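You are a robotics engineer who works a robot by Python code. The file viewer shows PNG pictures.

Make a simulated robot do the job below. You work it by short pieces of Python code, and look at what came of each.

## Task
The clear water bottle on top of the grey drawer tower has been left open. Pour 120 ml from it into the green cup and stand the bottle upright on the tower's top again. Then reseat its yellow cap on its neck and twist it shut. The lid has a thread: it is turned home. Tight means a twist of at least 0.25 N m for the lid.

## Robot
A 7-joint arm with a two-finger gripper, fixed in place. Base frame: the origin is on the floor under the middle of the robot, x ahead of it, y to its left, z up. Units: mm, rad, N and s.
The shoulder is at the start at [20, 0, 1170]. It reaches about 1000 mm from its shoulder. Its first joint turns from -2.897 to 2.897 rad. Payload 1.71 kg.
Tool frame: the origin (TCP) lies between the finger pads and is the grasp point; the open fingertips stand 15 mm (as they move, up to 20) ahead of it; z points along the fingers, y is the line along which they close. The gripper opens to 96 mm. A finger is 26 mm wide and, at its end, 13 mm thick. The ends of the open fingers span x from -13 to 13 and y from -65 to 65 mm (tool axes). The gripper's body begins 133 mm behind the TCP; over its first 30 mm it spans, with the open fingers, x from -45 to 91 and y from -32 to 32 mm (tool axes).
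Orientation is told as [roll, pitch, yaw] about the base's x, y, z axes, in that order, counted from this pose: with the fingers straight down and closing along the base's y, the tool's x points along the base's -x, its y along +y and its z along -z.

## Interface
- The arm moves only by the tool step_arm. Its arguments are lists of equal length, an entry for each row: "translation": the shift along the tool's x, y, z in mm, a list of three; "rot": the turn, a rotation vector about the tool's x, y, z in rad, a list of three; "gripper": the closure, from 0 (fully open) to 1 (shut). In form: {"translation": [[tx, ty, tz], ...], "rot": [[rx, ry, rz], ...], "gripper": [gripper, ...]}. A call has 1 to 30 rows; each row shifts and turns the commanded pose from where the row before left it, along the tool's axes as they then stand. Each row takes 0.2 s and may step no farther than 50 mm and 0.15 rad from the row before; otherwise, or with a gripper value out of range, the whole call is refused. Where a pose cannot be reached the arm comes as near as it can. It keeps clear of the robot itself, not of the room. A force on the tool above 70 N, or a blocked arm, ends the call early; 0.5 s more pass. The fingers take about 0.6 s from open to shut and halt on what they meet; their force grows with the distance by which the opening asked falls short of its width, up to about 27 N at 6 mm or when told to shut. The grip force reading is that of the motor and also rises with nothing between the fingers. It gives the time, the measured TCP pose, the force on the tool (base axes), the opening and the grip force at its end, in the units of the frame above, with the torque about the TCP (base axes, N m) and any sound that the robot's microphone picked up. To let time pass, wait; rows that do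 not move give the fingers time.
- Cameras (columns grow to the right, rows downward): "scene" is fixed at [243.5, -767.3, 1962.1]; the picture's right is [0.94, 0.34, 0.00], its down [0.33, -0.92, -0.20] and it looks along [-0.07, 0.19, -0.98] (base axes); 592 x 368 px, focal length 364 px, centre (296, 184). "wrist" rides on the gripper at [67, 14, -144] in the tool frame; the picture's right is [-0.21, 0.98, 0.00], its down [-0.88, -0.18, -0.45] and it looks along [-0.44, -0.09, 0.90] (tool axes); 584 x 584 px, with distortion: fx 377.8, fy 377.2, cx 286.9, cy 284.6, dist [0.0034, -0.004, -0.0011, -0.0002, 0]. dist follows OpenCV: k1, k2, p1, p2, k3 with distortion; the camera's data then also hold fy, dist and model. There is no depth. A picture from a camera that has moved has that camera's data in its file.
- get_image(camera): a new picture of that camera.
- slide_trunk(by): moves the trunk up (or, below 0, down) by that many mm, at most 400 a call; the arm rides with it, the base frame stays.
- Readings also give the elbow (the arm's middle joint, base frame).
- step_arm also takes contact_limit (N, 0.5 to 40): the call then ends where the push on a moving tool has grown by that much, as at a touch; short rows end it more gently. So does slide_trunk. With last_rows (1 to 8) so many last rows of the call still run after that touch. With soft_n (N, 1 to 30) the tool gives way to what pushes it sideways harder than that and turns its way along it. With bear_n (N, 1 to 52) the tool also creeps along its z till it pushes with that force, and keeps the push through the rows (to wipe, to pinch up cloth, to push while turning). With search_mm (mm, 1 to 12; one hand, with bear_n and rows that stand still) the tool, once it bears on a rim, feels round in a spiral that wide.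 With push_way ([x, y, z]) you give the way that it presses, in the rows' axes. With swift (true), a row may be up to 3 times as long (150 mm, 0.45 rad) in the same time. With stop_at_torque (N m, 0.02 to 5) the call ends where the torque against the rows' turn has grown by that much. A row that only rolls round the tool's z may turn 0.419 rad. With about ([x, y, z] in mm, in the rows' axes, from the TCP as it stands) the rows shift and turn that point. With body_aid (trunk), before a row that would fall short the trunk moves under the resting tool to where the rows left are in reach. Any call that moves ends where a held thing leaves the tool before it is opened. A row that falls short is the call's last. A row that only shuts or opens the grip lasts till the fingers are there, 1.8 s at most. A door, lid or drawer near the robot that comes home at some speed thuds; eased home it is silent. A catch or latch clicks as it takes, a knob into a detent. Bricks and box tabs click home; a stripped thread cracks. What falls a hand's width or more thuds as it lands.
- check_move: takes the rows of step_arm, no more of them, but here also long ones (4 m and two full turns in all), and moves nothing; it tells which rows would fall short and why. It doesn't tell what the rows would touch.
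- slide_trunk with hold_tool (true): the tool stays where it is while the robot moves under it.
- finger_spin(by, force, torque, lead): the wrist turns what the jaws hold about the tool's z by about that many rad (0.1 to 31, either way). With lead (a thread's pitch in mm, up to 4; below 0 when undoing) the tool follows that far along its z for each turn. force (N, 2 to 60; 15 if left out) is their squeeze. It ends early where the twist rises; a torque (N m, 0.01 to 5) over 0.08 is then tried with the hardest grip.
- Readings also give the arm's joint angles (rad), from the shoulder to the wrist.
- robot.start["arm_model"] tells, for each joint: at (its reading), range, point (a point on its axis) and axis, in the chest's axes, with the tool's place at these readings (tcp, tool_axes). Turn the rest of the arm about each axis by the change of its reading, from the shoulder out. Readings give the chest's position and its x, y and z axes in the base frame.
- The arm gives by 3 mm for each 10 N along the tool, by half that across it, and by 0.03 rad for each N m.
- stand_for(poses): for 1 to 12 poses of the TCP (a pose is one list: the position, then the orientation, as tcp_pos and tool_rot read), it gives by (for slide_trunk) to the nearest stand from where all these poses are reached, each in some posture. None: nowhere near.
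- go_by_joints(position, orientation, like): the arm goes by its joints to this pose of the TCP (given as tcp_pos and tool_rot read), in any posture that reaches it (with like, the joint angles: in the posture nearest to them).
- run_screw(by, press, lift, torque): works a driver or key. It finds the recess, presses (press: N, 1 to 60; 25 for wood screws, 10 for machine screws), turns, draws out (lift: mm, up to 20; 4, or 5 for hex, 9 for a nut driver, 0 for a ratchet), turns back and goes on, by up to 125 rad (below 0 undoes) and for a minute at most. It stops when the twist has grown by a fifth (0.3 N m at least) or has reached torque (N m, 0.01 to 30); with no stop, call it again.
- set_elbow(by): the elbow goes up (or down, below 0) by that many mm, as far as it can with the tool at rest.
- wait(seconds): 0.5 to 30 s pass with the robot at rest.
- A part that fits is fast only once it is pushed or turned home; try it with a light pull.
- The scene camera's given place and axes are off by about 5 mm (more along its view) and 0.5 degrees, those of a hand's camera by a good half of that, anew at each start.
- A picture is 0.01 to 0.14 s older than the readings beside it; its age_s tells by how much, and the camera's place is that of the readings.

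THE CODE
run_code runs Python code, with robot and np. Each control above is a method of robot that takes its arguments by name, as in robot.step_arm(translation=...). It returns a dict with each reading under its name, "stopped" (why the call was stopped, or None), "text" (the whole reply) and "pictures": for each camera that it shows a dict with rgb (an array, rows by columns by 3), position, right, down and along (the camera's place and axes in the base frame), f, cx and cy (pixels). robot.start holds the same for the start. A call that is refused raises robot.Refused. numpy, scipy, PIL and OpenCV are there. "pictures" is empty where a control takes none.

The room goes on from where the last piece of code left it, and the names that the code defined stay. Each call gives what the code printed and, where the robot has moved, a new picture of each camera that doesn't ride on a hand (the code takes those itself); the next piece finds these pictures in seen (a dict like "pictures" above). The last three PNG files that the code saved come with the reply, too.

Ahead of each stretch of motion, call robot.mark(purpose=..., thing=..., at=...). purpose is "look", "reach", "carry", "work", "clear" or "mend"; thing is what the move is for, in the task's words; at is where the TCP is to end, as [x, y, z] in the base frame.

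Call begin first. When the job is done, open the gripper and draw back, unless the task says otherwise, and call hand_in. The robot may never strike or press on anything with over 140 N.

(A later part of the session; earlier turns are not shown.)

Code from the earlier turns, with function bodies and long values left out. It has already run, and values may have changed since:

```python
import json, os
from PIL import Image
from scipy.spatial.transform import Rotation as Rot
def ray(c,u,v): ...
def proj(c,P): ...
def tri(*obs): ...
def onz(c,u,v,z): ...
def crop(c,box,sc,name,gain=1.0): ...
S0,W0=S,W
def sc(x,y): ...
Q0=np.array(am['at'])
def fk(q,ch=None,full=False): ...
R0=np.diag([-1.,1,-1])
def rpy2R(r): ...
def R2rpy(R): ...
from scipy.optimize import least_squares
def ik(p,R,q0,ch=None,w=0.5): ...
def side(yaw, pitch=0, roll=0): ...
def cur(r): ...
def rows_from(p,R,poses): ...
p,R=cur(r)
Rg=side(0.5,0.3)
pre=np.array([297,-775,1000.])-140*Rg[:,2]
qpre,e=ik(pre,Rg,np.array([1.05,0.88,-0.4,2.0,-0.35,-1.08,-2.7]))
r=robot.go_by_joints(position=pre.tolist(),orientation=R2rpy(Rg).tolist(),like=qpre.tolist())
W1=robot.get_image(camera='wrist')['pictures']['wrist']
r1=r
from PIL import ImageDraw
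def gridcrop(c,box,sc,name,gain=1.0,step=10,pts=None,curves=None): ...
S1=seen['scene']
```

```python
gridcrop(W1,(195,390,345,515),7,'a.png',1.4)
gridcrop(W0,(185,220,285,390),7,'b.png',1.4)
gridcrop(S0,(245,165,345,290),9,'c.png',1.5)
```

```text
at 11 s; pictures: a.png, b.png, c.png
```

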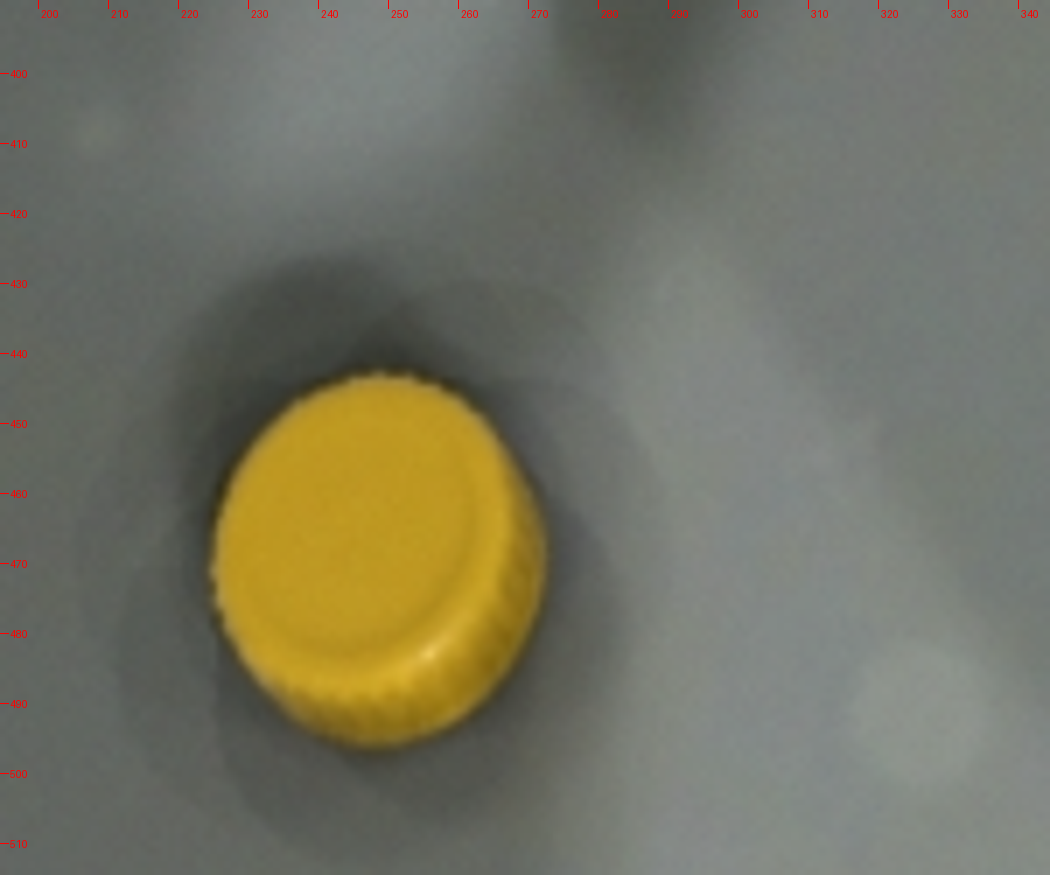

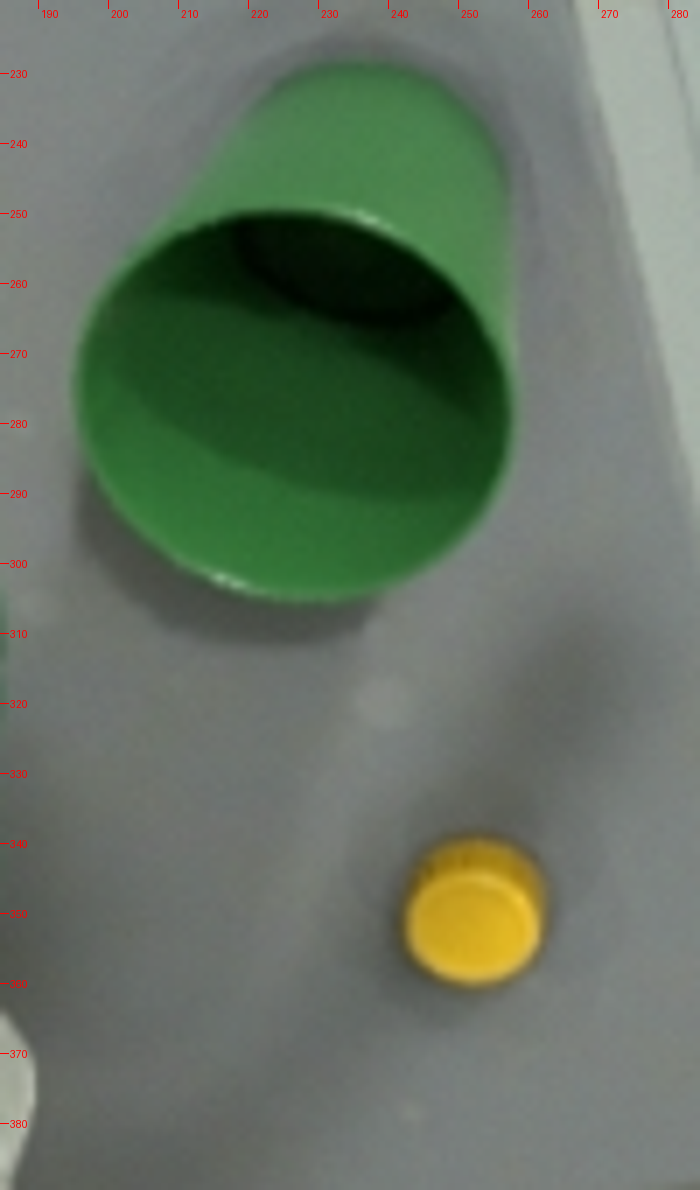

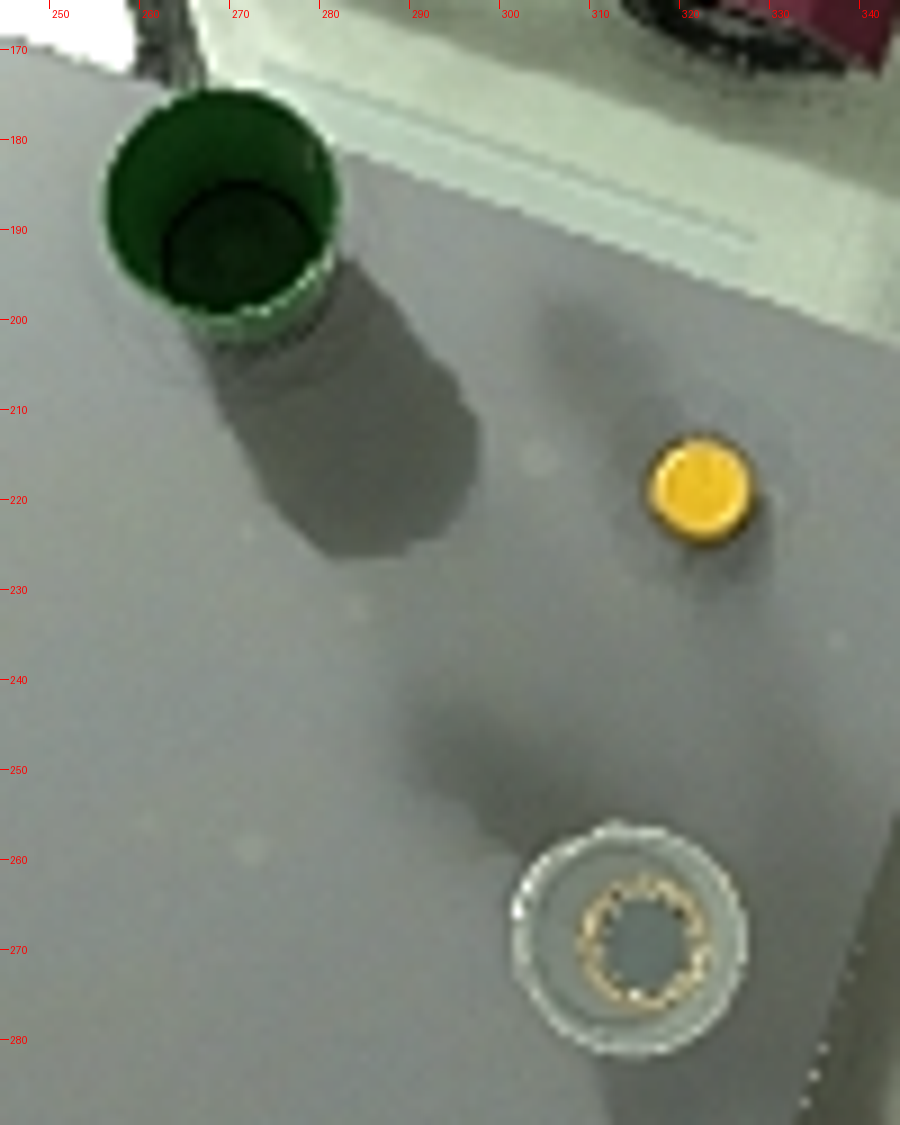

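```python
def cv(box0,s,pts): return np.array([[box0[0]+x/s-0.5,box0[1]+y/s-0.5] for x,y in pts])
def corr(c,d):
    A=np.stack([c['right'],c['down'],c['along']],1);u,_,vt=np.linalg.svd(A);A=u@vt
    A2=A@Rot.from_rotvec(np.array(d[3:6])*1e-3).as_matrix()
    o=dict(c);o['position']=np.array(c['position'])+A@np.array(d[:3]);o['right'],o['down'],o['along']=A2.T
    return o
TH=np.linspace(0,2*np.pi,181)
def circ(c,r,ax=(0,0,1)):
    ax=np.array(ax,float);a=np.cross(ax,[1,0.01,0.02]);a/=np.linalg.norm(a);b=np.cross(ax,a)
    return np.array(c)+r*(np.cos(TH)[:,None]*a+np.sin(TH)[:,None]*b)
def dcurve(Cv,pts):
    pts=np.atleast_2d(pts);A=Cv[:-1];Bv=Cv[1:]-A
    D=pts[:,None]-A[None];t=np.clip((D*Bv).sum(2)/(Bv*Bv).sum(1),0,1)
    E=D-t[...,None]*Bv;n=np.linalg.norm(E,axis=2);i=n.argmin(1);k=np.arange(len(pts))
    sg=np.sign(Bv[i,0]*E[k,i,1]-Bv[i,1]*E[k,i,0]);return n[k,i]*sg
def sil(c,pts,xy,r):
    out=[]
    for u,v in pts:
        o,d=ray(c,u,v);n=np.array([-d[1],d[0]]);n/=np.linalg.norm(n)
        out.append((abs(n@(np.array(xy)-o[:2]))-r)*c['f']/330)
    return np.array(out)
def solve(P0,fn,show=True):
    keys=list(P0);sz=[np.size(P0[k]) for k in keys]
    def un(x):
        o={};i=0
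        for k,n in zip(keys,sz): o[k]=x[i] if n==1 else x[i:i+n];i+=n
        return o
    f=lambda x:np.concatenate([np.ravel(v) for v in fn(un(x)).values()])
    s=least_squares(f,np.concatenate([np.ravel(P0[k]) for k in keys]).astype(float),diff_step=None,x_scale=1.0,jac='3-point')
    sd=un(np.sqrt(np.diag(np.linalg.pinv(s.jac.T@s.jac))));P=un(s.x)
    if show:
        for k in keys: print(k,np.round(P[k],1),'+-',np.round(sd[k],1))
        print({k:round(float(np.sqrt(np.mean(np.square(v)))),2) for k,v in fn(P).items()})
    return P
a1=lambda p:cv((205,55),7,p); b1=lambda p:cv((220,195),7,p); c1=lambda p:cv((195,390),7,p); w0=lambda p:cv((185,220),7,p); s0=lambda p:cv((245,165),9,p); s1=lambda p:cv((245,150),8,p)
O=dict(
 lip=a1([(107,180),(130,145),(170,118),(230,94),(290,81),(340,77),(380,85),(394,102),(125,200)]),
 ringtop=a1([(113,322),(135,345),(190,351),(260,343),(330,326),(400,296),(450,262),(468,232)]),
 water=a1([(181,1000),(195,955),(240,902),(310,848),(400,806),(500,781),(580,777),(660,787),(725,828),(749,885),(725,945),(650,1010),(560,1057),(460,1088),(350,1098),(260,1086),(200,1050)]),
 labtop=b1([(148,305),(200,338),(270,357),(340,363),(430,355),(520,326),(600,282),(670,222),(710,160)]),
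 labbot=b1([(290,650),(330,683),(390,701),(460,705),(540,692),(620,662),(700,612),(755,552)]),
 body=b1([(143,310),(180,405),(225,520),(721,160),(742,300),(758,410),(773,510)]),
 base=b1([(430,985),(500,1012),(570,1021),(650,1010),(720,978),(780,925)]),
 captop1=c1([(212,565),(222,505),(255,445),(310,393),(380,372),(440,385),(485,425),(225,630)]),
 capbot1=c1([(545,560),(535,615),(500,680),(450,727),(380,748),(320,735)]),
 captop0=w0([(404,925),(420,962),(474,984),(525,962),(541,925),(520,885),(472,870),(425,887)]),
 capbot0=w0([(432,857),(478,838),(522,853)]),
 cup0=w0([(73,380),(90,305),(140,245),(210,213),(290,205),(370,217),(450,265),(500,335),(516,420),(500,495),(450,555),(380,592),(300,603),(220,585),(140,530),(90,460)]),
 cupb0=w0([(290,78),(355,60),(420,68),(470,100),(500,150)]),
 cupS=s0([(102,205),(135,120),(222,86),(305,118),(341,200),(135,285),(220,318),(300,288)]),
 cup1=cv((0,0),2,[(1036,1004),(1060,995),(1100,988),(1140,989),(1166,993)]),
 capS=s0([(649,489),(702,436),(753,488),(702,541)]),
 bodyS=s0([(510,938),(545,855),(630,822),(715,857),(748,940),(712,1025),(630,1057),(545,1022)]),
 ringS=s0([(577,943),(645,874),(713,943),(645,1013)]),
)
def res1(P):
    s=corr(S0,P['ds']);A0=corr(W0,P['dw']);A1=corr(W1,P['dw']);zt=P['zt'];b=P['b'];cp=P['cap'];cu=P['cup']
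    C=lambda c,xy,z,r,k:dcurve(proj(c,circ([xy[0],xy[1],z],r)),O[k])
    o=dict(ps=P['ds']/np.array([5,5,8,8.7,8.7,8.7])*0.5,pw=P['dw']/np.array([2.5,2.5,3,5,5,5])*0.5)
    o['lip']=C(A1,b,P['zlip'],P['rlip'],'lip');o['ring']=C(A1,b,P['zring'],P['rring'],'ringtop');o['water']=C(A1,b,P['zw'],P['rw'],'water')
    o['labtop']=C(A1,b,P['zl1'],P['rb'],'labtop');o['labbot']=C(A1,b,P['zl0'],P['rb'],'labbot');o['body']=sil(A1,O['body'],b,P['rb'])
    o['base']=0.3*C(A1,b,zt+3,P['rb']-2.5,'base')
    o['ct1']=C(A1,cp,zt+P['hc']-1,P['rc']-0.3,'captop1');o['cb1']=C(A1,cp,zt,P['rc'],'capbot1');o['ct0']=C(A0,cp,zt+P['hc']-1,P['rc']-0.3,'captop0');o['cb0']=C(A0,cp,zt,P['rc'],'capbot0')
    o['cS']=C(s,cp,zt+P['hc']-1,P['rc'],'capS')
    o['cup0']=C(A0,cu,P['zcup'],P['rcup'],'cup0');o['cup1']=C(A1,cu,P['zcup'],P['rcup'],'cup1');o['cupS']=C(s,cu,P['zcup'],P['rcup'],'cupS');o['cupb']=C(A0,cu,zt,P['rcupb'],'cupb0')
    o['bodyS']=C(s,b,P['zw']-8,P['rb']+0.5,'bodyS');o['ringS']=C(s,b,P['zring'],P['rring'],'ringS')
    for k,ps,p0,p1 in (('sa',s0([(540,456)]),w0([(383,702)]),c1([(922,715)])),('sb',s0([(838,638)]),w0([(412,1112)]),c1([(100,132)]))):
        X=[*P[k],zt];o[k]=0.7*np.r_[proj(s,X)-ps,proj(A0,X)-p0,proj(A1,X)-p1]
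    p1_,R1_=cur(r1)
    for sg,ps,pw in ((1,s1([(300,598)]),cv((0,0),2,[(843,478)])),(-1,s1([(662,540)]),cv((0,0),2,[(303,586)]))):
        X=p1_+R1_@np.array([0,sg*P['tip'][0],P['tip'][1]]);o['tip%d'%sg]=np.r_[0.7*(proj(s,X)-ps),0.15*(proj(A1,X)-pw)]
    return o
P0=dict(ds=np.zeros(6),dw=np.zeros(6),zt=875,b=[297,-775],cap=[281,-626],cup=[111,-606],zlip=1090,rlip=14,zring=1075,rring=17,zw=1020,rw=30,zl1=985,zl0=940,rb=32,hc=14,rc=16,zcup=977,rcup=36,rcupb=27,sa=[230,-635],sb=[345,-655],tip=[56,5])
P1=solve(P0,res1)
```

```text
ds [ 3.4 -0.2 -1.2  5.1  4.4 -2. ] +- [ 7.1  7.6 12.7  7.6  7.2  8. ]
dw [ 0.7 -0.4  5.1  4.5 -1.1  3.7] +- [1.7 1.5 3.1 3.6 4.  4.4]
zt 872.5 +- 4.3
b [ 302.4 -767. ] +- [2.7 3.1]
cap [ 284.  -622.7] +- [2.7 1.4]
cup [ 112.5 -601. ] +- [1.9 1.5]
zlip 1088.4 +- 2.4
rlip 12.6 +- 0.4
zring 1077.2 +- 2.4
rring 15.8 +- 0.5
zw 1014.6 +- 2.6
rw 29.5 +- 0.5
zl1 987.2 +- 2.8
zl0 937.7 +- 3.3
rb 32.3 +- 0.6
hc 13.0 +- 1.6
rc 15.8 +- 0.4
zcup 975.8 +- 2.8
rcup 36.7 +- 0.3
rcupb 27.8 +- 1.0
sa [ 229.1 -630. ] +- [2.3 1.7]
sb [ 342.5 -654. ] +- [3.5 2. ]
tip [58.5  7. ] +- [1.9 3.2]
{'ps': 0.22, 'pw': 0.43, 'lip': 0.65, 'ring': 0.31, 'water': 0.43, 'labtop': 0.29, 'labbot': 0.37, 'body': 0.4, 'base': 0.11, 'ct1': 0.26, 'cb1': 0.22, 'ct0': 0.2, 'cb0': 0.38, 'cS': 0.48, 'cup0': 0.27, 'cup1': 0.07, 'cupS': 0.18, 'cupb': 0.23, 'bodyS': 0.28, 'ringS': 0.89, 'sa': 0.12, 'sb': 0.17, 'tip1': 0.41, 'tip-1': 0.39}
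at 11 s; pictures: none, as the robot has not moved
```

```python
A1=corr(W1,P1['dw']);b=P1['b'];zt=P1['zt']
left=np.vstack([a1([(190,440),(192,520),(187,620),(180,720),(172,830),(164,930),(163,1010),(172,1060),(186,1115),(212,1165)]),b1([(112,210),(140,300),(180,405),(225,520),(270,630),(305,730),(345,840),(380,925)])])
right=np.vstack([a1([(458,345),(472,395),(510,460),(570,545),(640,655),(700,755),(750,845),(770,910),(788,965),(797,1030),(815,1100)]),b1([(721,160),(742,300),(758,410),(773,510),(790,620),(808,720),(820,790),(815,860)])])
poly=np.vstack([left,right[::-1]]).astype(np.float32)
prof=[]
for z in np.arange(900,1066,5.):
    o=[]
    for edge,sg in ((left,-1),(right,1)):
        lo,hi=5,40
        for _ in range(14):
            m=(lo+hi)/2;c=proj(A1,circ([b[0],b[1],z],m))
            e=np.interp(c[:,1],edge[:,1],edge[:,0]);ok=(c[:,1]>=edge[0,1])&(c[:,1]<=edge[-1,1])
            if (sg*(c[:,0]-e)[ok]>0).any(): hi=m
            else: lo=m
        o.append(lo)
    prof.append([z-zt,*o,np.mean(o)])
prof=np.array(prof);print(prof)
```

```text
[[ 27.478  31.673  31.459  31.566]
 [ 32.478  31.673  31.438  31.555]
 [ 37.478  31.673  31.417  31.545]
 [ 42.478  31.664  31.457  31.561]
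 [ 47.478  31.622  31.523  31.573]
 [ 52.478  31.577  31.592  31.584]
 [ 57.478  31.534  31.658  31.596]
 [ 62.478  31.585  31.739  31.662]
 [ 67.478  31.735  31.823  31.779]
 [ 72.478  31.884  31.906  31.895]
 [ 77.478  32.036  32.002  32.019]
 [ 82.478  32.139  32.102  32.121]
 [ 87.478  32.228  32.203  32.216]
 [ 92.478  32.318  32.292  32.305]
 [ 97.478  32.399  32.374  32.386]
 [102.478  32.453  32.455  32.454]
 [107.478  32.506  32.538  32.522]
 [112.478  32.461  32.203  32.332]
 [117.478  32.254  31.848  32.051]
 [122.478  31.953  31.532  31.742]
 [127.478  31.799  31.643  31.721]
 [132.478  32.327  31.4    31.863]
 [137.478  31.87   30.786  31.328]
 [142.478  30.992  30.227  30.609]
 [147.478  29.315  28.736  29.025]
 [152.478  27.422  27.204  27.313]
 [157.478  25.403  25.512  25.458]
 [162.478  23.412  23.814  23.613]
 [167.478  21.432  22.019  21.726]
 [172.478  19.46   20.186  19.823]
 [177.478  17.495  18.264  17.879]
 [182.478  15.613  16.168  15.891]
 [187.478  13.782  14.329  14.055]
 [192.478  12.342  13.013  12.678]]
at 11 s; pictures: none, as the robot has not moved
```

```python
PZ=np.array([1,3,8,133,142,150,187,194,216.]);PR=np.array([24,28,31,31.2,29.8,27.5,13.4,11.5,10.9])
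zz=np.linspace(1,216,861);rr=np.interp(zz,PZ,PR);dz=zz[1]-zz[0]
def vol_level(h): return float((np.pi*rr**2)[zz<=h].sum()*dz/1000)
def vol_tilt(th,head=0):
    # liquid where height z*cos - s*sin <= lip height ; s toward the low side
    s0_=((zz-216)*np.cos(th)+10.9*np.sin(th)-head)/np.sin(th)
    t=np.clip(s0_/rr,-1,1);return float((rr**2*(np.arccos(t)-t*np.sqrt(1-t*t))).sum()*dz/1000)
V0=vol_level(P1['zw']-zt);print('full',vol_level(216),'V0',V0)
for d in range(64,92,2): print(d,round(vol_tilt(np.radians(d))),round(vol_tilt(np.radians(d),2)),round(V0-vol_tilt(np.radians(d))))
from scipy.interpolate import PchipInterpolator, CubicSpline
from scipy.spatial.transform import RotationSpline
def path(way,v=150,w=0.6,minrows=3):
    """smooth eased rows through waypoints [(p,R),...]; v mm/s, w rad/s at peak"""
    Ps=np.array([x[0] for x in way],float);Rs=Rot.from_matrix([x[1] for x in way])
    d=[max(np.linalg.norm(Ps[i+1]-Ps[i])/v,(Rs[i].inv()*Rs[i+1]).magnitude()/w,1e-3) for i in range(len(way)-1)]
    t=np.r_[0,np.cumsum(d)];n=max(minrows,int(np.ceil(t[-1]*1.4/0.2)))
    s=np.linspace(0,1,n+1)[1:];e=0.25*s+0.75*(3*s**2-2*s**3)
    fp=PchipInterpolator(t,Ps) if len(way)>2 else (lambda x:Ps[0]+np.outer(x/t[-1],Ps[1]-Ps[0]))
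    rv=PchipInterpolator(t,(Rs[0].inv()*Rs).as_rotvec())
    return [(a,(Rs[0]*Rot.from_rotvec(b_)).as_matrix()) for a,b_ in zip(fp(e*t[-1]),rv(e*t[-1]))]
def run(poses,g,check=True,**kw):
    global r
    p,R=cur(r);T,Ro=rows_from(p,R,poses)
    G=list(g) if np.ndim(g) else [g]*len(T)
    if check:
        c=robot.check_move(translation=T,rot=Ro,gripper=G)
        if 'every row' not in c['text']: print('CHECK',c['text']);return None
    r=robot.step_arm(translation=T,rot=Ro,gripper=G,**kw);return r
def go(way,g,v=150,w=0.6,**kw): return run(path([cur(r)]+list(way),v,w),g,**kw)
def show(r):
    print({k:r[k] for k in ('t','stopped','tcp_pos','tool_rot','wrist_force','mean force','torque','finger_gap','grip_force','joint angles','elbow') if k in r})
def wimg(): return robot.get_image(camera='wrist')['pictures']['wrist']
G=np.array([b[0],b[1],982.])+2*Rg[:,2]*[1,1,0]
robot.mark(purpose='reach',thing='clear water bottle',at=G.round().tolist())
go([(G-55*Rg[:,2],Rg),(G,Rg)],0,v=120);show(r)
W2=wimg();r2=r
A2=corr(W2,P1['dw'])
gridcrop(W2,(0,0,584,584),2,'a.png',1.2,step=50,curves=[proj(A2,circ([*b,z_],r_))[::3] for z_,r_ in ((P1['zw'],P1['rw']),(P1['zl1'],P1['rb']),(P1['zl0'],P1['rb']))])
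```

```text
full 507.60640606370663 V0 424.6433069014797
64 491 496 -66
66 486 491 -61
68 479 486 -54
70 470 478 -46
72 459 468 -34
74 445 456 -20
76 426 439 -1
78 400 416 25
80 364 383 61
82 321 342 103
84 275 297 150
86 227 249 197
88 180 202 245
90 134 155 290
{'t': 12.9, 'stopped': None, 'tcp_pos': [301.9, -766.9, 982.5], 'tool_rot': [0.015, 1.266, 2.083], 'wrist_force': [-0.3, -0.1, 0.0], 'torque': [0.0, -0.01, 0.02], 'finger_gap': 95.8, 'grip_force': 0.0, 'joint angles': [1.058, 1.1, -0.387, 1.566, -0.337, -0.86, -2.618], 'elbow': [189.9, -335.1, 1322.6]}
at 13 s; pictures: scene, a.png
```

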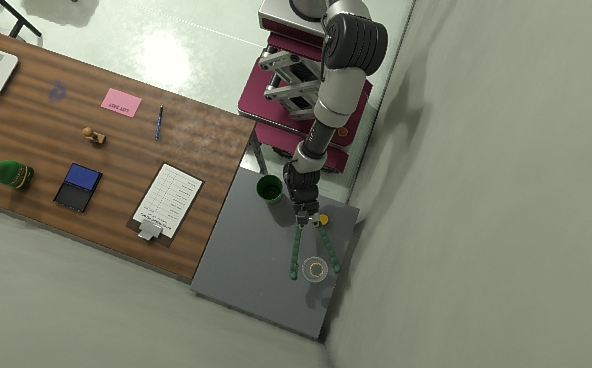

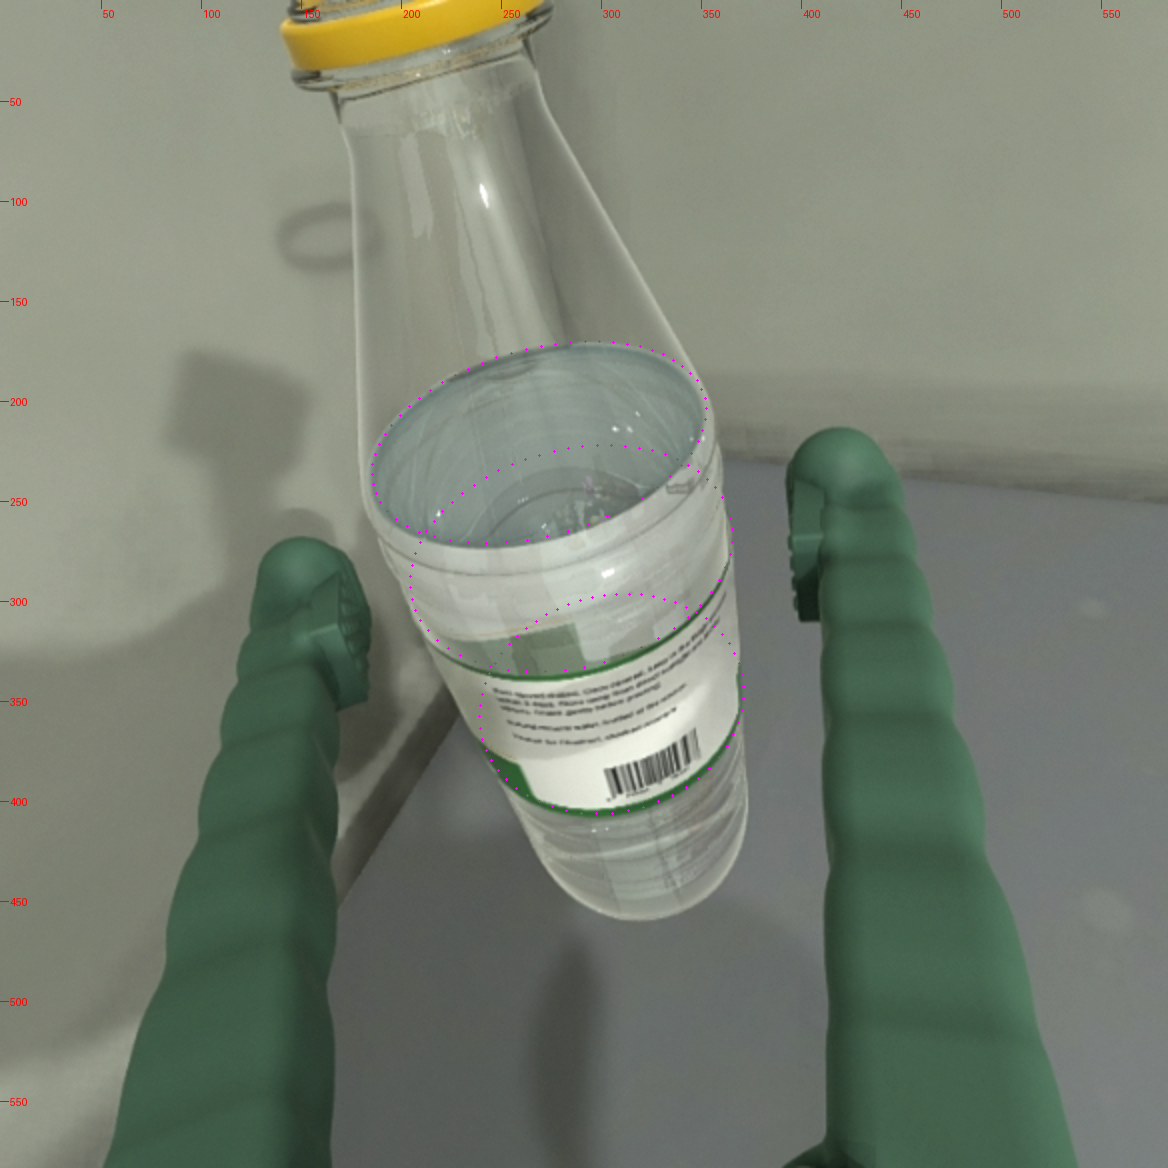

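```python
gb=0.42
r=robot.step_arm(translation=[[0,0,0]]*4,rot=[[0,0,0]]*4,gripper=[0.2,0.33,gb,gb]);show(r)
W3=wimg();r3=r
A3=corr(W3,P1['dw'])
gridcrop(W3,(0,0,584,584),2,'a.png',1.2,step=50,curves=[proj(A3,circ([*b,z_],r_))[::3] for z_,r_ in ((P1['zw'],P1['rw']),(P1['zl1'],P1['rb']),(P1['zl0'],P1['rb']))])
```

```text
{'t': 14.3, 'stopped': None, 'tcp_pos': [301.8, -767.0, 982.2], 'tool_rot': [0.018, 1.267, 2.086], 'wrist_force': [-1.2, -0.4, 2.4], 'mean force': [-0.23, -0.12, 1.02], 'torque': [-0.03, 0.02, 0.03], 'finger_gap': 64.8, 'grip_force': 25.7, 'joint angles': [1.058, 1.098, -0.389, 1.562, -0.34, -0.857, -2.616], 'elbow': [189.9, -335.1, 1322.6]}
at 14 s; pictures: scene, a.png
```

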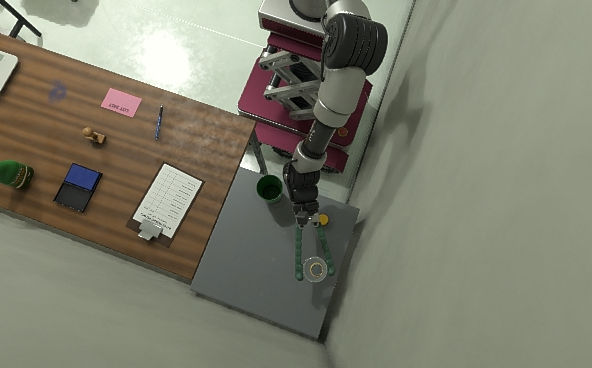

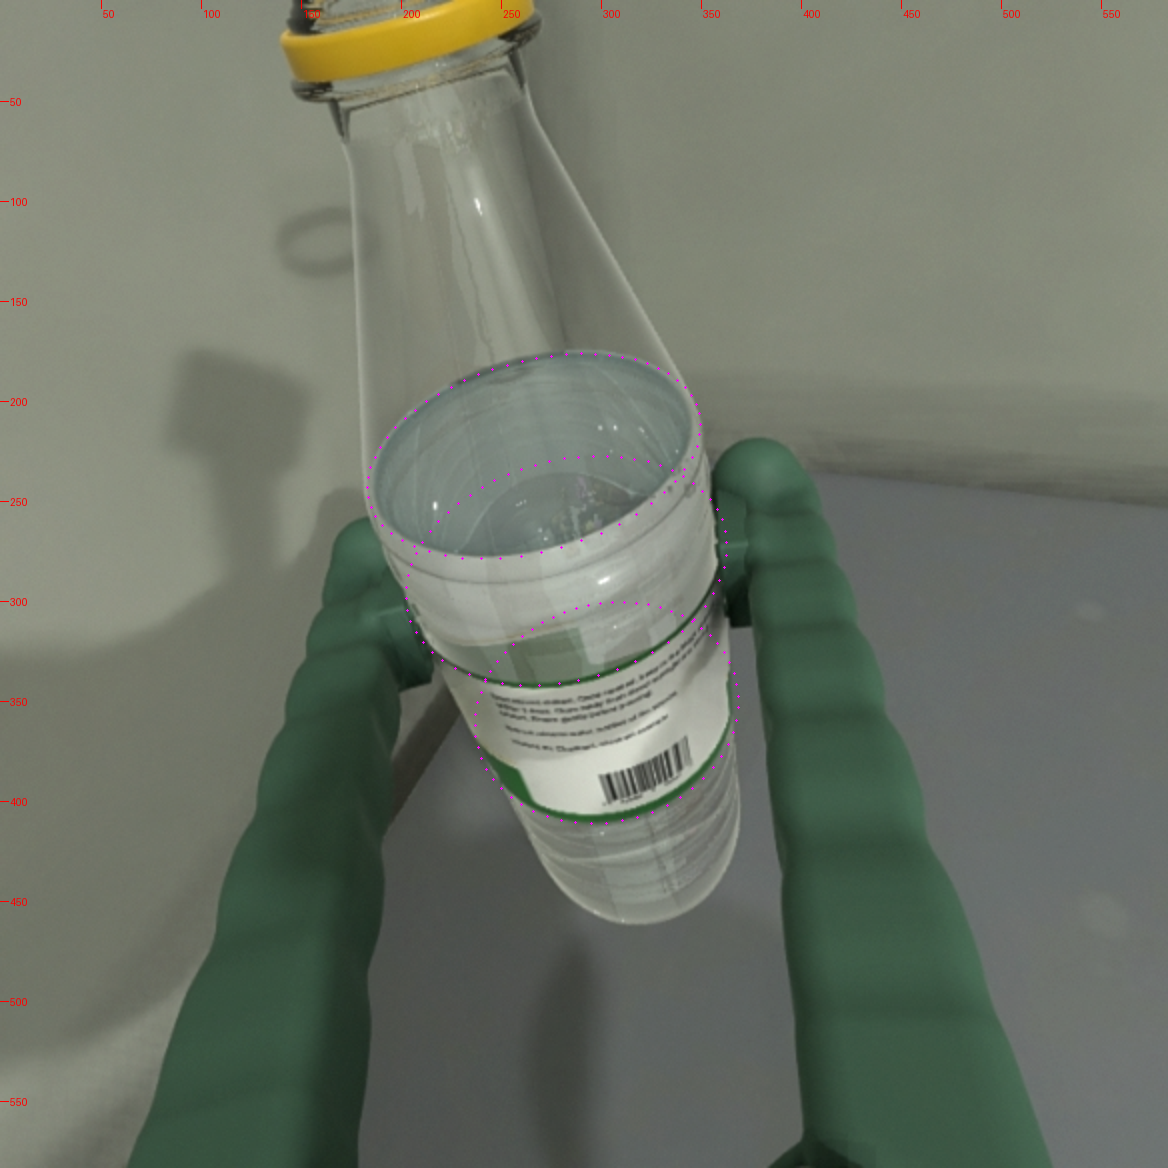

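```python
pg,Rgr=cur(r3)
hb=np.array([np.sin(.5),-np.cos(.5),0])
Bbase=np.array([b[0],b[1],zt])+2*hb
# bottle frame: x = pour direction, y = z cross x, z = axis
def bframe(psi,th):
    d=np.array([-np.cos(psi),-np.sin(psi),0]);z=np.array([0,0,1.]);y=np.cross(z,d)
    return np.stack([d,y,z],1)@Rot.from_rotvec([0,th,0]).as_matrix()
F0=bframe(.5,0);R_tb=Rgr.T@F0;p_tb=Rgr.T@(Bbase-pg)
LIP=np.array([12.6,0,216.])
def tool_for(psi,th,pt_b,X):
    F=bframe(psi,th);R=F@R_tb.T;return np.array(X,float)-F@np.array(pt_b)-R@p_tb,R
def bottle_of(p,R): return p+R@p_tb,R@R_tb
cup=P1['cup'];zc=P1['zcup'];capxy=P1['cap']
def lip_pose(psi,deg,back,z): return tool_for(psi,np.radians(deg),LIP,[cup[0]+back*np.cos(psi),cup[1]+back*np.sin(psi),z])
def hand_pts(gap):
    P=[]
    for z_ in np.linspace(-133,20,12):
        yo=np.interp(z_,[-133,0],[32,gap/2+18])
        for x_ in (-13,13):
            for y_ in (-yo,yo,-yo+15,yo-15): P.append([x_,y_,z_])
    for z_ in (-133,-148,-163,-180):
        for x_ in np.linspace(-45,91,8):
            for y_ in (-34,0,34): P.append([x_,y_,z_])
    for z_ in np.linspace(-163,-310,8):
        for a in np.linspace(0,6.28,12): P.append([55*np.cos(a),55*np.sin(a),z_])
    return np.array(P)
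BP=np.array([[np.interp(z_,[0,135,195,198,216],[32.3,32.3,13,17,14])*np.cos(a),np.interp(z_,[0,135,195,198,216],[32.3,32.3,13,17,14])*np.sin(a),z_] for z_ in list(np.arange(0,200,6.))+[198,206,216] for a in np.linspace(0,6.28,24)])
def dcyl(P,xy,rad,ztop):
    a=np.maximum(np.hypot(P[:,0]-xy[0],P[:,1]-xy[1])-rad,0);c=np.maximum(P[:,2]-ztop,0);return np.hypot(a,c).min()
def clear(poses,gap=65,held=True,q=None):
    q=np.array(r['joint angles']) if q is None else q
    for p,R in poses:
        H=hand_pts(gap)@R.T+p;o,F=bottle_of(p,R);Bp=BP@F.T+o
        q,e=ik(p+[-17,0,3],R,q)
        print(p.round(),'tilt %.0f'%np.degrees(np.arccos(F[2,2])),'hand-cup %.0f'%dcyl(H,cup,37,zc),'bot-cup %.0f'%dcyl(Bp,cup,37,zc),'bot-cap %.0f'%dcyl(Bp,capxy,16,zt+14),'bot z %.0f'%(Bp[:,2].min()-zt),'xmax %.0f'%max(H[:,0].max(),Bp[:,0].max()),q.round(2),fk(q,full=True)[2][3].round())
psi=0.15
way=[(pg+[-2,3,25],Rgr),tool_for(.38,np.radians(14),[0,0,110],[266,-695,1027]),lip_pose(.2,48,42,1083),lip_pose(psi,69,10,1011)]
pl=path([cur(r)]+way,v=110,w=0.5);print(len(pl));clear(pl)
clear([lip_pose(psi,d,10,z) for d,z in ((76,996),(84,994))])
```

```text
21
[ 302. -767.  989.] tilt 0 hand-cup 44 bot-cup 185 bot-cap 99 bot z 7 xmax 357 [ 1.05  1.09 -0.4   1.57 -0.34 -0.85 -2.62] [ 193. -332. 1327.]
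[ 301. -766.  998.] tilt 0 hand-cup 49 bot-cup 184 bot-cap 98 bot z 16 xmax 356 [ 1.05  1.07 -0.4   1.58 -0.36 -0.84 -2.62] [ 191. -329. 1335.]
[ 300. -764. 1007.] tilt 0 hand-cup 54 bot-cup 182 bot-cap 96 bot z 25 xmax 355 [ 1.05  1.05 -0.4   1.6  -0.37 -0.84 -2.61] [ 190. -325. 1342.]
[ 297. -759. 1013.] tilt 1 hand-cup 56 bot-cup 176 bot-cap 91 bot z 30 xmax 352 [ 1.05  1.03 -0.4   1.63 -0.36 -0.85 -2.61] [ 189. -322. 1350.]
[ 290. -747. 1018.] tilt 3 hand-cup 58 bot-cup 164 bot-cap 80 bot z 34 xmax 345 [ 1.05  0.99 -0.39  1.69 -0.35 -0.87 -2.6 ] [ 186. -317. 1361.]
[ 281. -730. 1023.] tilt 6 hand-cup 56 bot-cup 147 bot-cap 63 bot z 38 xmax 336 [ 1.05  0.96 -0.38  1.77 -0.32 -0.9  -2.58] [ 182. -311. 1374.]
[ 271. -709. 1026.] tilt 10 hand-cup 55 bot-cup 130 bot-cap 47 bot z 40 xmax 326 [ 1.06  0.92 -0.36  1.85 -0.3  -0.94 -2.55] [ 177. -304. 1387.]
[ 264. -690. 1027.] tilt 15 hand-cup 56 bot-cup 115 bot-cap 37 bot z 40 xmax 322 [ 1.07  0.89 -0.34  1.93 -0.28 -0.99 -2.52] [ 171. -300. 1397.]
[ 259. -669. 1026.] tilt 19 hand-cup 62 bot-cup 103 bot-cap 31 bot z 40 xmax 325 [ 1.08  0.86 -0.31  2.01 -0.26 -1.04 -2.48] [ 166. -297. 1405.]
[ 254. -645. 1026.] tilt 24 hand-cup 60 bot-cup 91 bot-cap 27 bot z 40 xmax 328 [ 1.09  0.84 -0.28  2.09 -0.23 -1.11 -2.44] [ 161. -293. 1412.]
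[ 250. -620. 1025.] tilt 30 hand-cup 59 bot-cup 83 bot-cap 28 bot z 42 xmax 332 [ 1.1   0.83 -0.25  2.17 -0.21 -1.19 -2.39] [ 157. -292. 1416.]
[ 247. -599. 1024.] tilt 35 hand-cup 58 bot-cup 76 bot-cap 31 bot z 44 xmax 336 [ 1.12  0.82 -0.21  2.24 -0.18 -1.26 -2.33] [ 152. -293. 1418.]
[ 244. -583. 1023.] tilt 41 hand-cup 55 bot-cup 72 bot-cap 41 bot z 47 xmax 339 [ 1.14  0.82 -0.18  2.29 -0.16 -1.33 -2.28] [ 148. -295. 1417.]
[ 240. -574. 1022.] tilt 46 hand-cup 53 bot-cup 67 bot-cap 50 bot z 50 xmax 341 [ 1.17  0.83 -0.15  2.32 -0.15 -1.38 -2.21] [ 143. -300. 1414.]
[ 237. -573. 1019.] tilt 50 hand-cup 50 bot-cup 62 bot-cap 54 bot z 53 xmax 342 [ 1.19  0.85 -0.12  2.33 -0.15 -1.41 -2.15] [ 137. -306. 1409.]
[ 234. -573. 1014.] tilt 55 hand-cup 48 bot-cup 55 bot-cap 55 bot z 52 xmax 342 [ 1.22  0.87 -0.1   2.32 -0.15 -1.45 -2.1 ] [ 131. -315. 1401.]
[ 231. -574. 1007.] tilt 59 hand-cup 47 bot-cup 46 bot-cap 54 bot z 50 xmax 341 [ 1.25  0.9  -0.08  2.31 -0.16 -1.49 -2.05] [ 125. -324. 1390.]
[ 229. -576.  999.] tilt 62 hand-cup 46 bot-cup 37 bot-cap 52 bot z 48 xmax 341 [ 1.28  0.94 -0.06  2.3  -0.18 -1.52 -2.01] [ 120. -333. 1379.]
[ 227. -578.  993.] tilt 65 hand-cup 45 bot-cup 28 bot-cap 49 bot z 45 xmax 340 [ 1.3   0.97 -0.05  2.28 -0.19 -1.55 -1.97] [ 115. -341. 1368.]
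[ 225. -580.  987.] tilt 68 hand-cup 45 bot-cup 21 bot-cap 47 bot z 44 xmax 339 [ 1.31  0.99 -0.04  2.27 -0.2  -1.57 -1.94] [ 111. -346. 1360.]
[ 225. -582.  984.] tilt 69 hand-cup 44 bot-cup 17 bot-cap 45 bot z 43 xmax 339 [ 1.32  1.   -0.03  2.26 -0.2  -1.58 -1.93] [ 109. -350. 1355.]
[ 227. -581.  982.] tilt 76 hand-cup 51 bot-cup 9 bot-cap 54 bot z 52 xmax 342 [ 1.43  1.04  0.09  2.24 -0.25 -1.61 -1.92] [  76. -362. 1343.]
[ 228. -581.  995.] tilt 84 hand-cup 58 bot-cup 12 bot-cap 75 bot z 79 xmax 342 [ 1.47  1.03  0.13  2.25 -0.28 -1.63 -1.82] [  62. -364. 1344.]
at 14 s; pictures: none, as the robot has not moved
```

```python
way[-1]=lip_pose(psi,69,10,1014)
robot.mark(purpose='carry',thing='clear water bottle',at=way[-1][0].round().tolist())
go(way,gb,v=110,w=0.5);show(r)
r=robot.wait(seconds=3);show(r);base69=r
W4=wimg();r4=r;S4=robot.get_image(camera='scene')['pictures']['scene']
def overlay(Wc,Sc,rr_,tag=''):
    o,F=bottle_of(*cur(rr_));A=corr(Wc,P1['dw']);s=corr(Sc,P1['ds'])
    cs=[circ(o+F[:,2]*(z_-zt),r_,F[:,2])[::4] for z_,r_ in ((P1['zlip'],12.6),(P1['zring'],15.8),(P1['zl1'],32.3),(P1['zl0'],32.3))]+[circ([*cup,zc],36.7)[::3]]
    gridcrop(Wc,(0,0,584,584),2,'a.png',1.2,step=50,curves=[proj(A,c) for c in cs])
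    gridcrop(Sc,(240,140,370,240),8,'b.png',1.5,curves=[proj(s,c)[::2] for c in cs])
    print('tilt',np.degrees(np.arccos(F[2,2])),'lip',o+F@LIP)
overlay(W4,S4,r4)
```

```text
{'t': 16.8, 'stopped': 'stopped in row 11: the held thing left the tool; the commanded pose is now the measured one', 'tcp_pos': [259.2, -671.9, 1026.1], 'tool_rot': [-0.84, 1.139, 1.137], 'wrist_force': [-0.8, 0.5, 0.1], 'torque': [-0.02, 0.0, -0.02], 'finger_gap': 55.6, 'grip_force': 0.2, 'joint angles': [1.079, 0.871, -0.316, 1.991, -0.262, -1.047, -2.473], 'elbow': [163.4, -296.3, 1403.7]}
{'t': 19.8, 'stopped': None, 'tcp_pos': [259.1, -672.3, 1025.9], 'tool_rot': [-0.837, 1.141, 1.138], 'wrist_force': [0.4, -0.6, -0.7], 'mean force': [0.2, 0.04, -0.06], 'torque': [0.03, 0.02, -0.02], 'finger_gap': 55.6, 'grip_force': 0.1, 'joint angles': [1.079, 0.871, -0.316, 1.991, -0.264, -1.047, -2.473], 'elbow': [163.4, -296.3, 1403.7]}
tilt 18.337393405532136 lip [ 217.571 -689.498 1123.034]
at 20 s; pictures: scene, a.png, b.png
```

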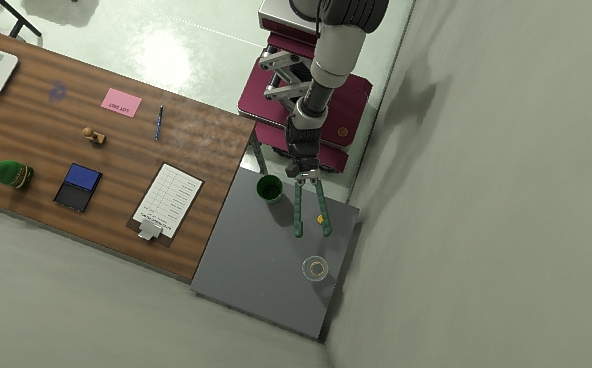

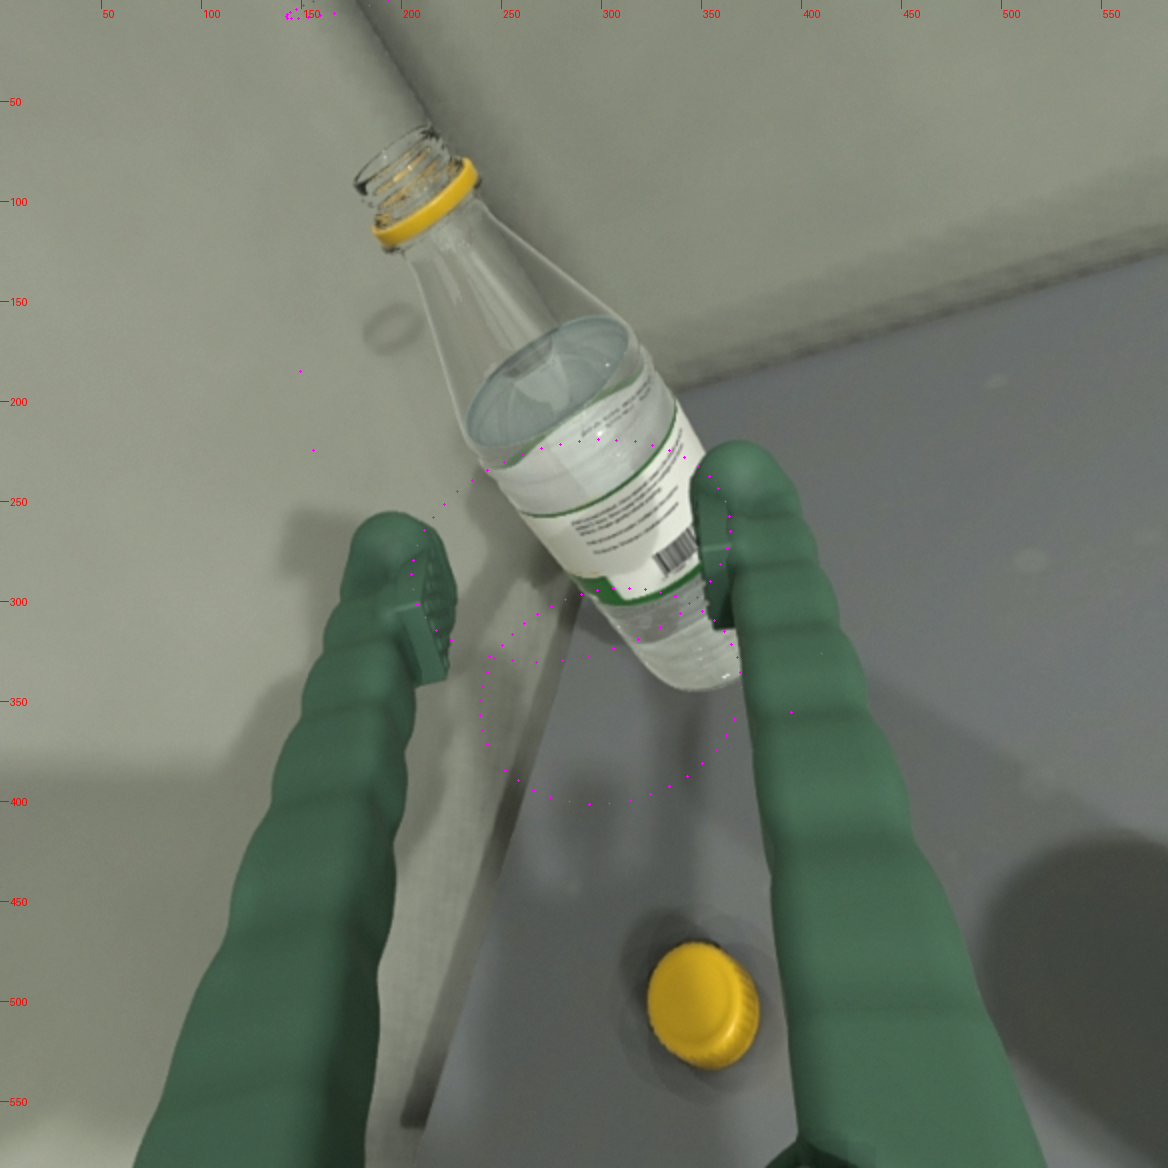

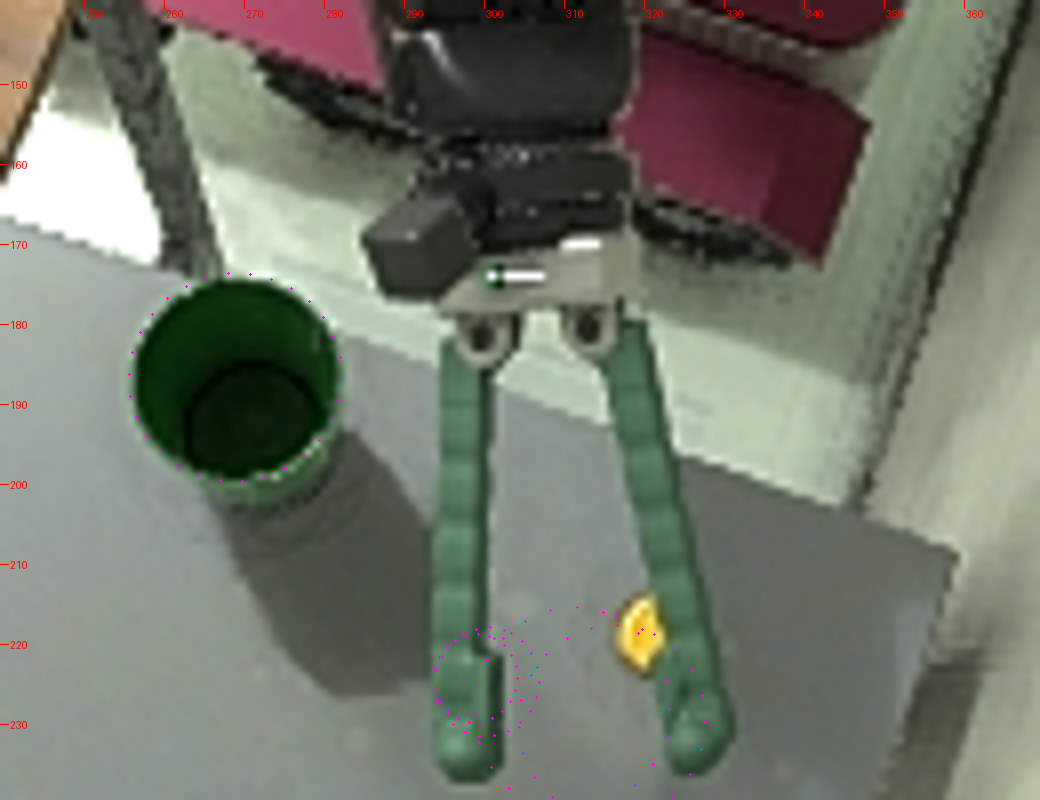

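```python
print(r['text'])
def duo(c,boxes,s,name,gain):
    ims=[]
    for bx in boxes:
        gridcrop(c,bx,s,'t.png',gain);ims.append(Image.open('t.png').copy())
    o=Image.new('RGB',(sum(i.width for i in ims),max(i.height for i in ims)));x=0
    for i in ims:o.paste(i,(x,0));x+=i.width
    o.save(name);os.remove('t.png')
duo(W1,[(115,260,195,370),(380,205,460,320)],8,'a.png',1.9)
duo(W4,[(160,250,240,360),(335,210,415,325)],8,'b.png',1.9)
duo(W3,[(150,250,230,360),(340,210,420,325)],8,'c.png',1.9)
```

```text
t: 19.8
tcp_pos: [259.1, -672.3, 1025.9]
tool_rot: [-0.837, 1.141, 1.138]
wrist_force: [0.4, -0.6, -0.7]
mean force: [0.2, 0.04, -0.06]
torque: [0.03, 0.02, -0.02]
finger_gap: 55.6
grip_force: 0.1
joint angles: [1.079, 0.871, -0.316, 1.991, -0.264, -1.047, -2.473]
elbow: [163.4, -296.3, 1403.7]
trunk travel left (down, up): [-249.0, 136.0]
chest position: [20.3, -0.6, 1170.9]
chest axes: [[0.9999, 0.0, -0.0165], [0.0, 1.0, 0.0], [0.0165, 0.0, 0.9999]]
at 20 s; pictures: a.png, b.png, c.png
```

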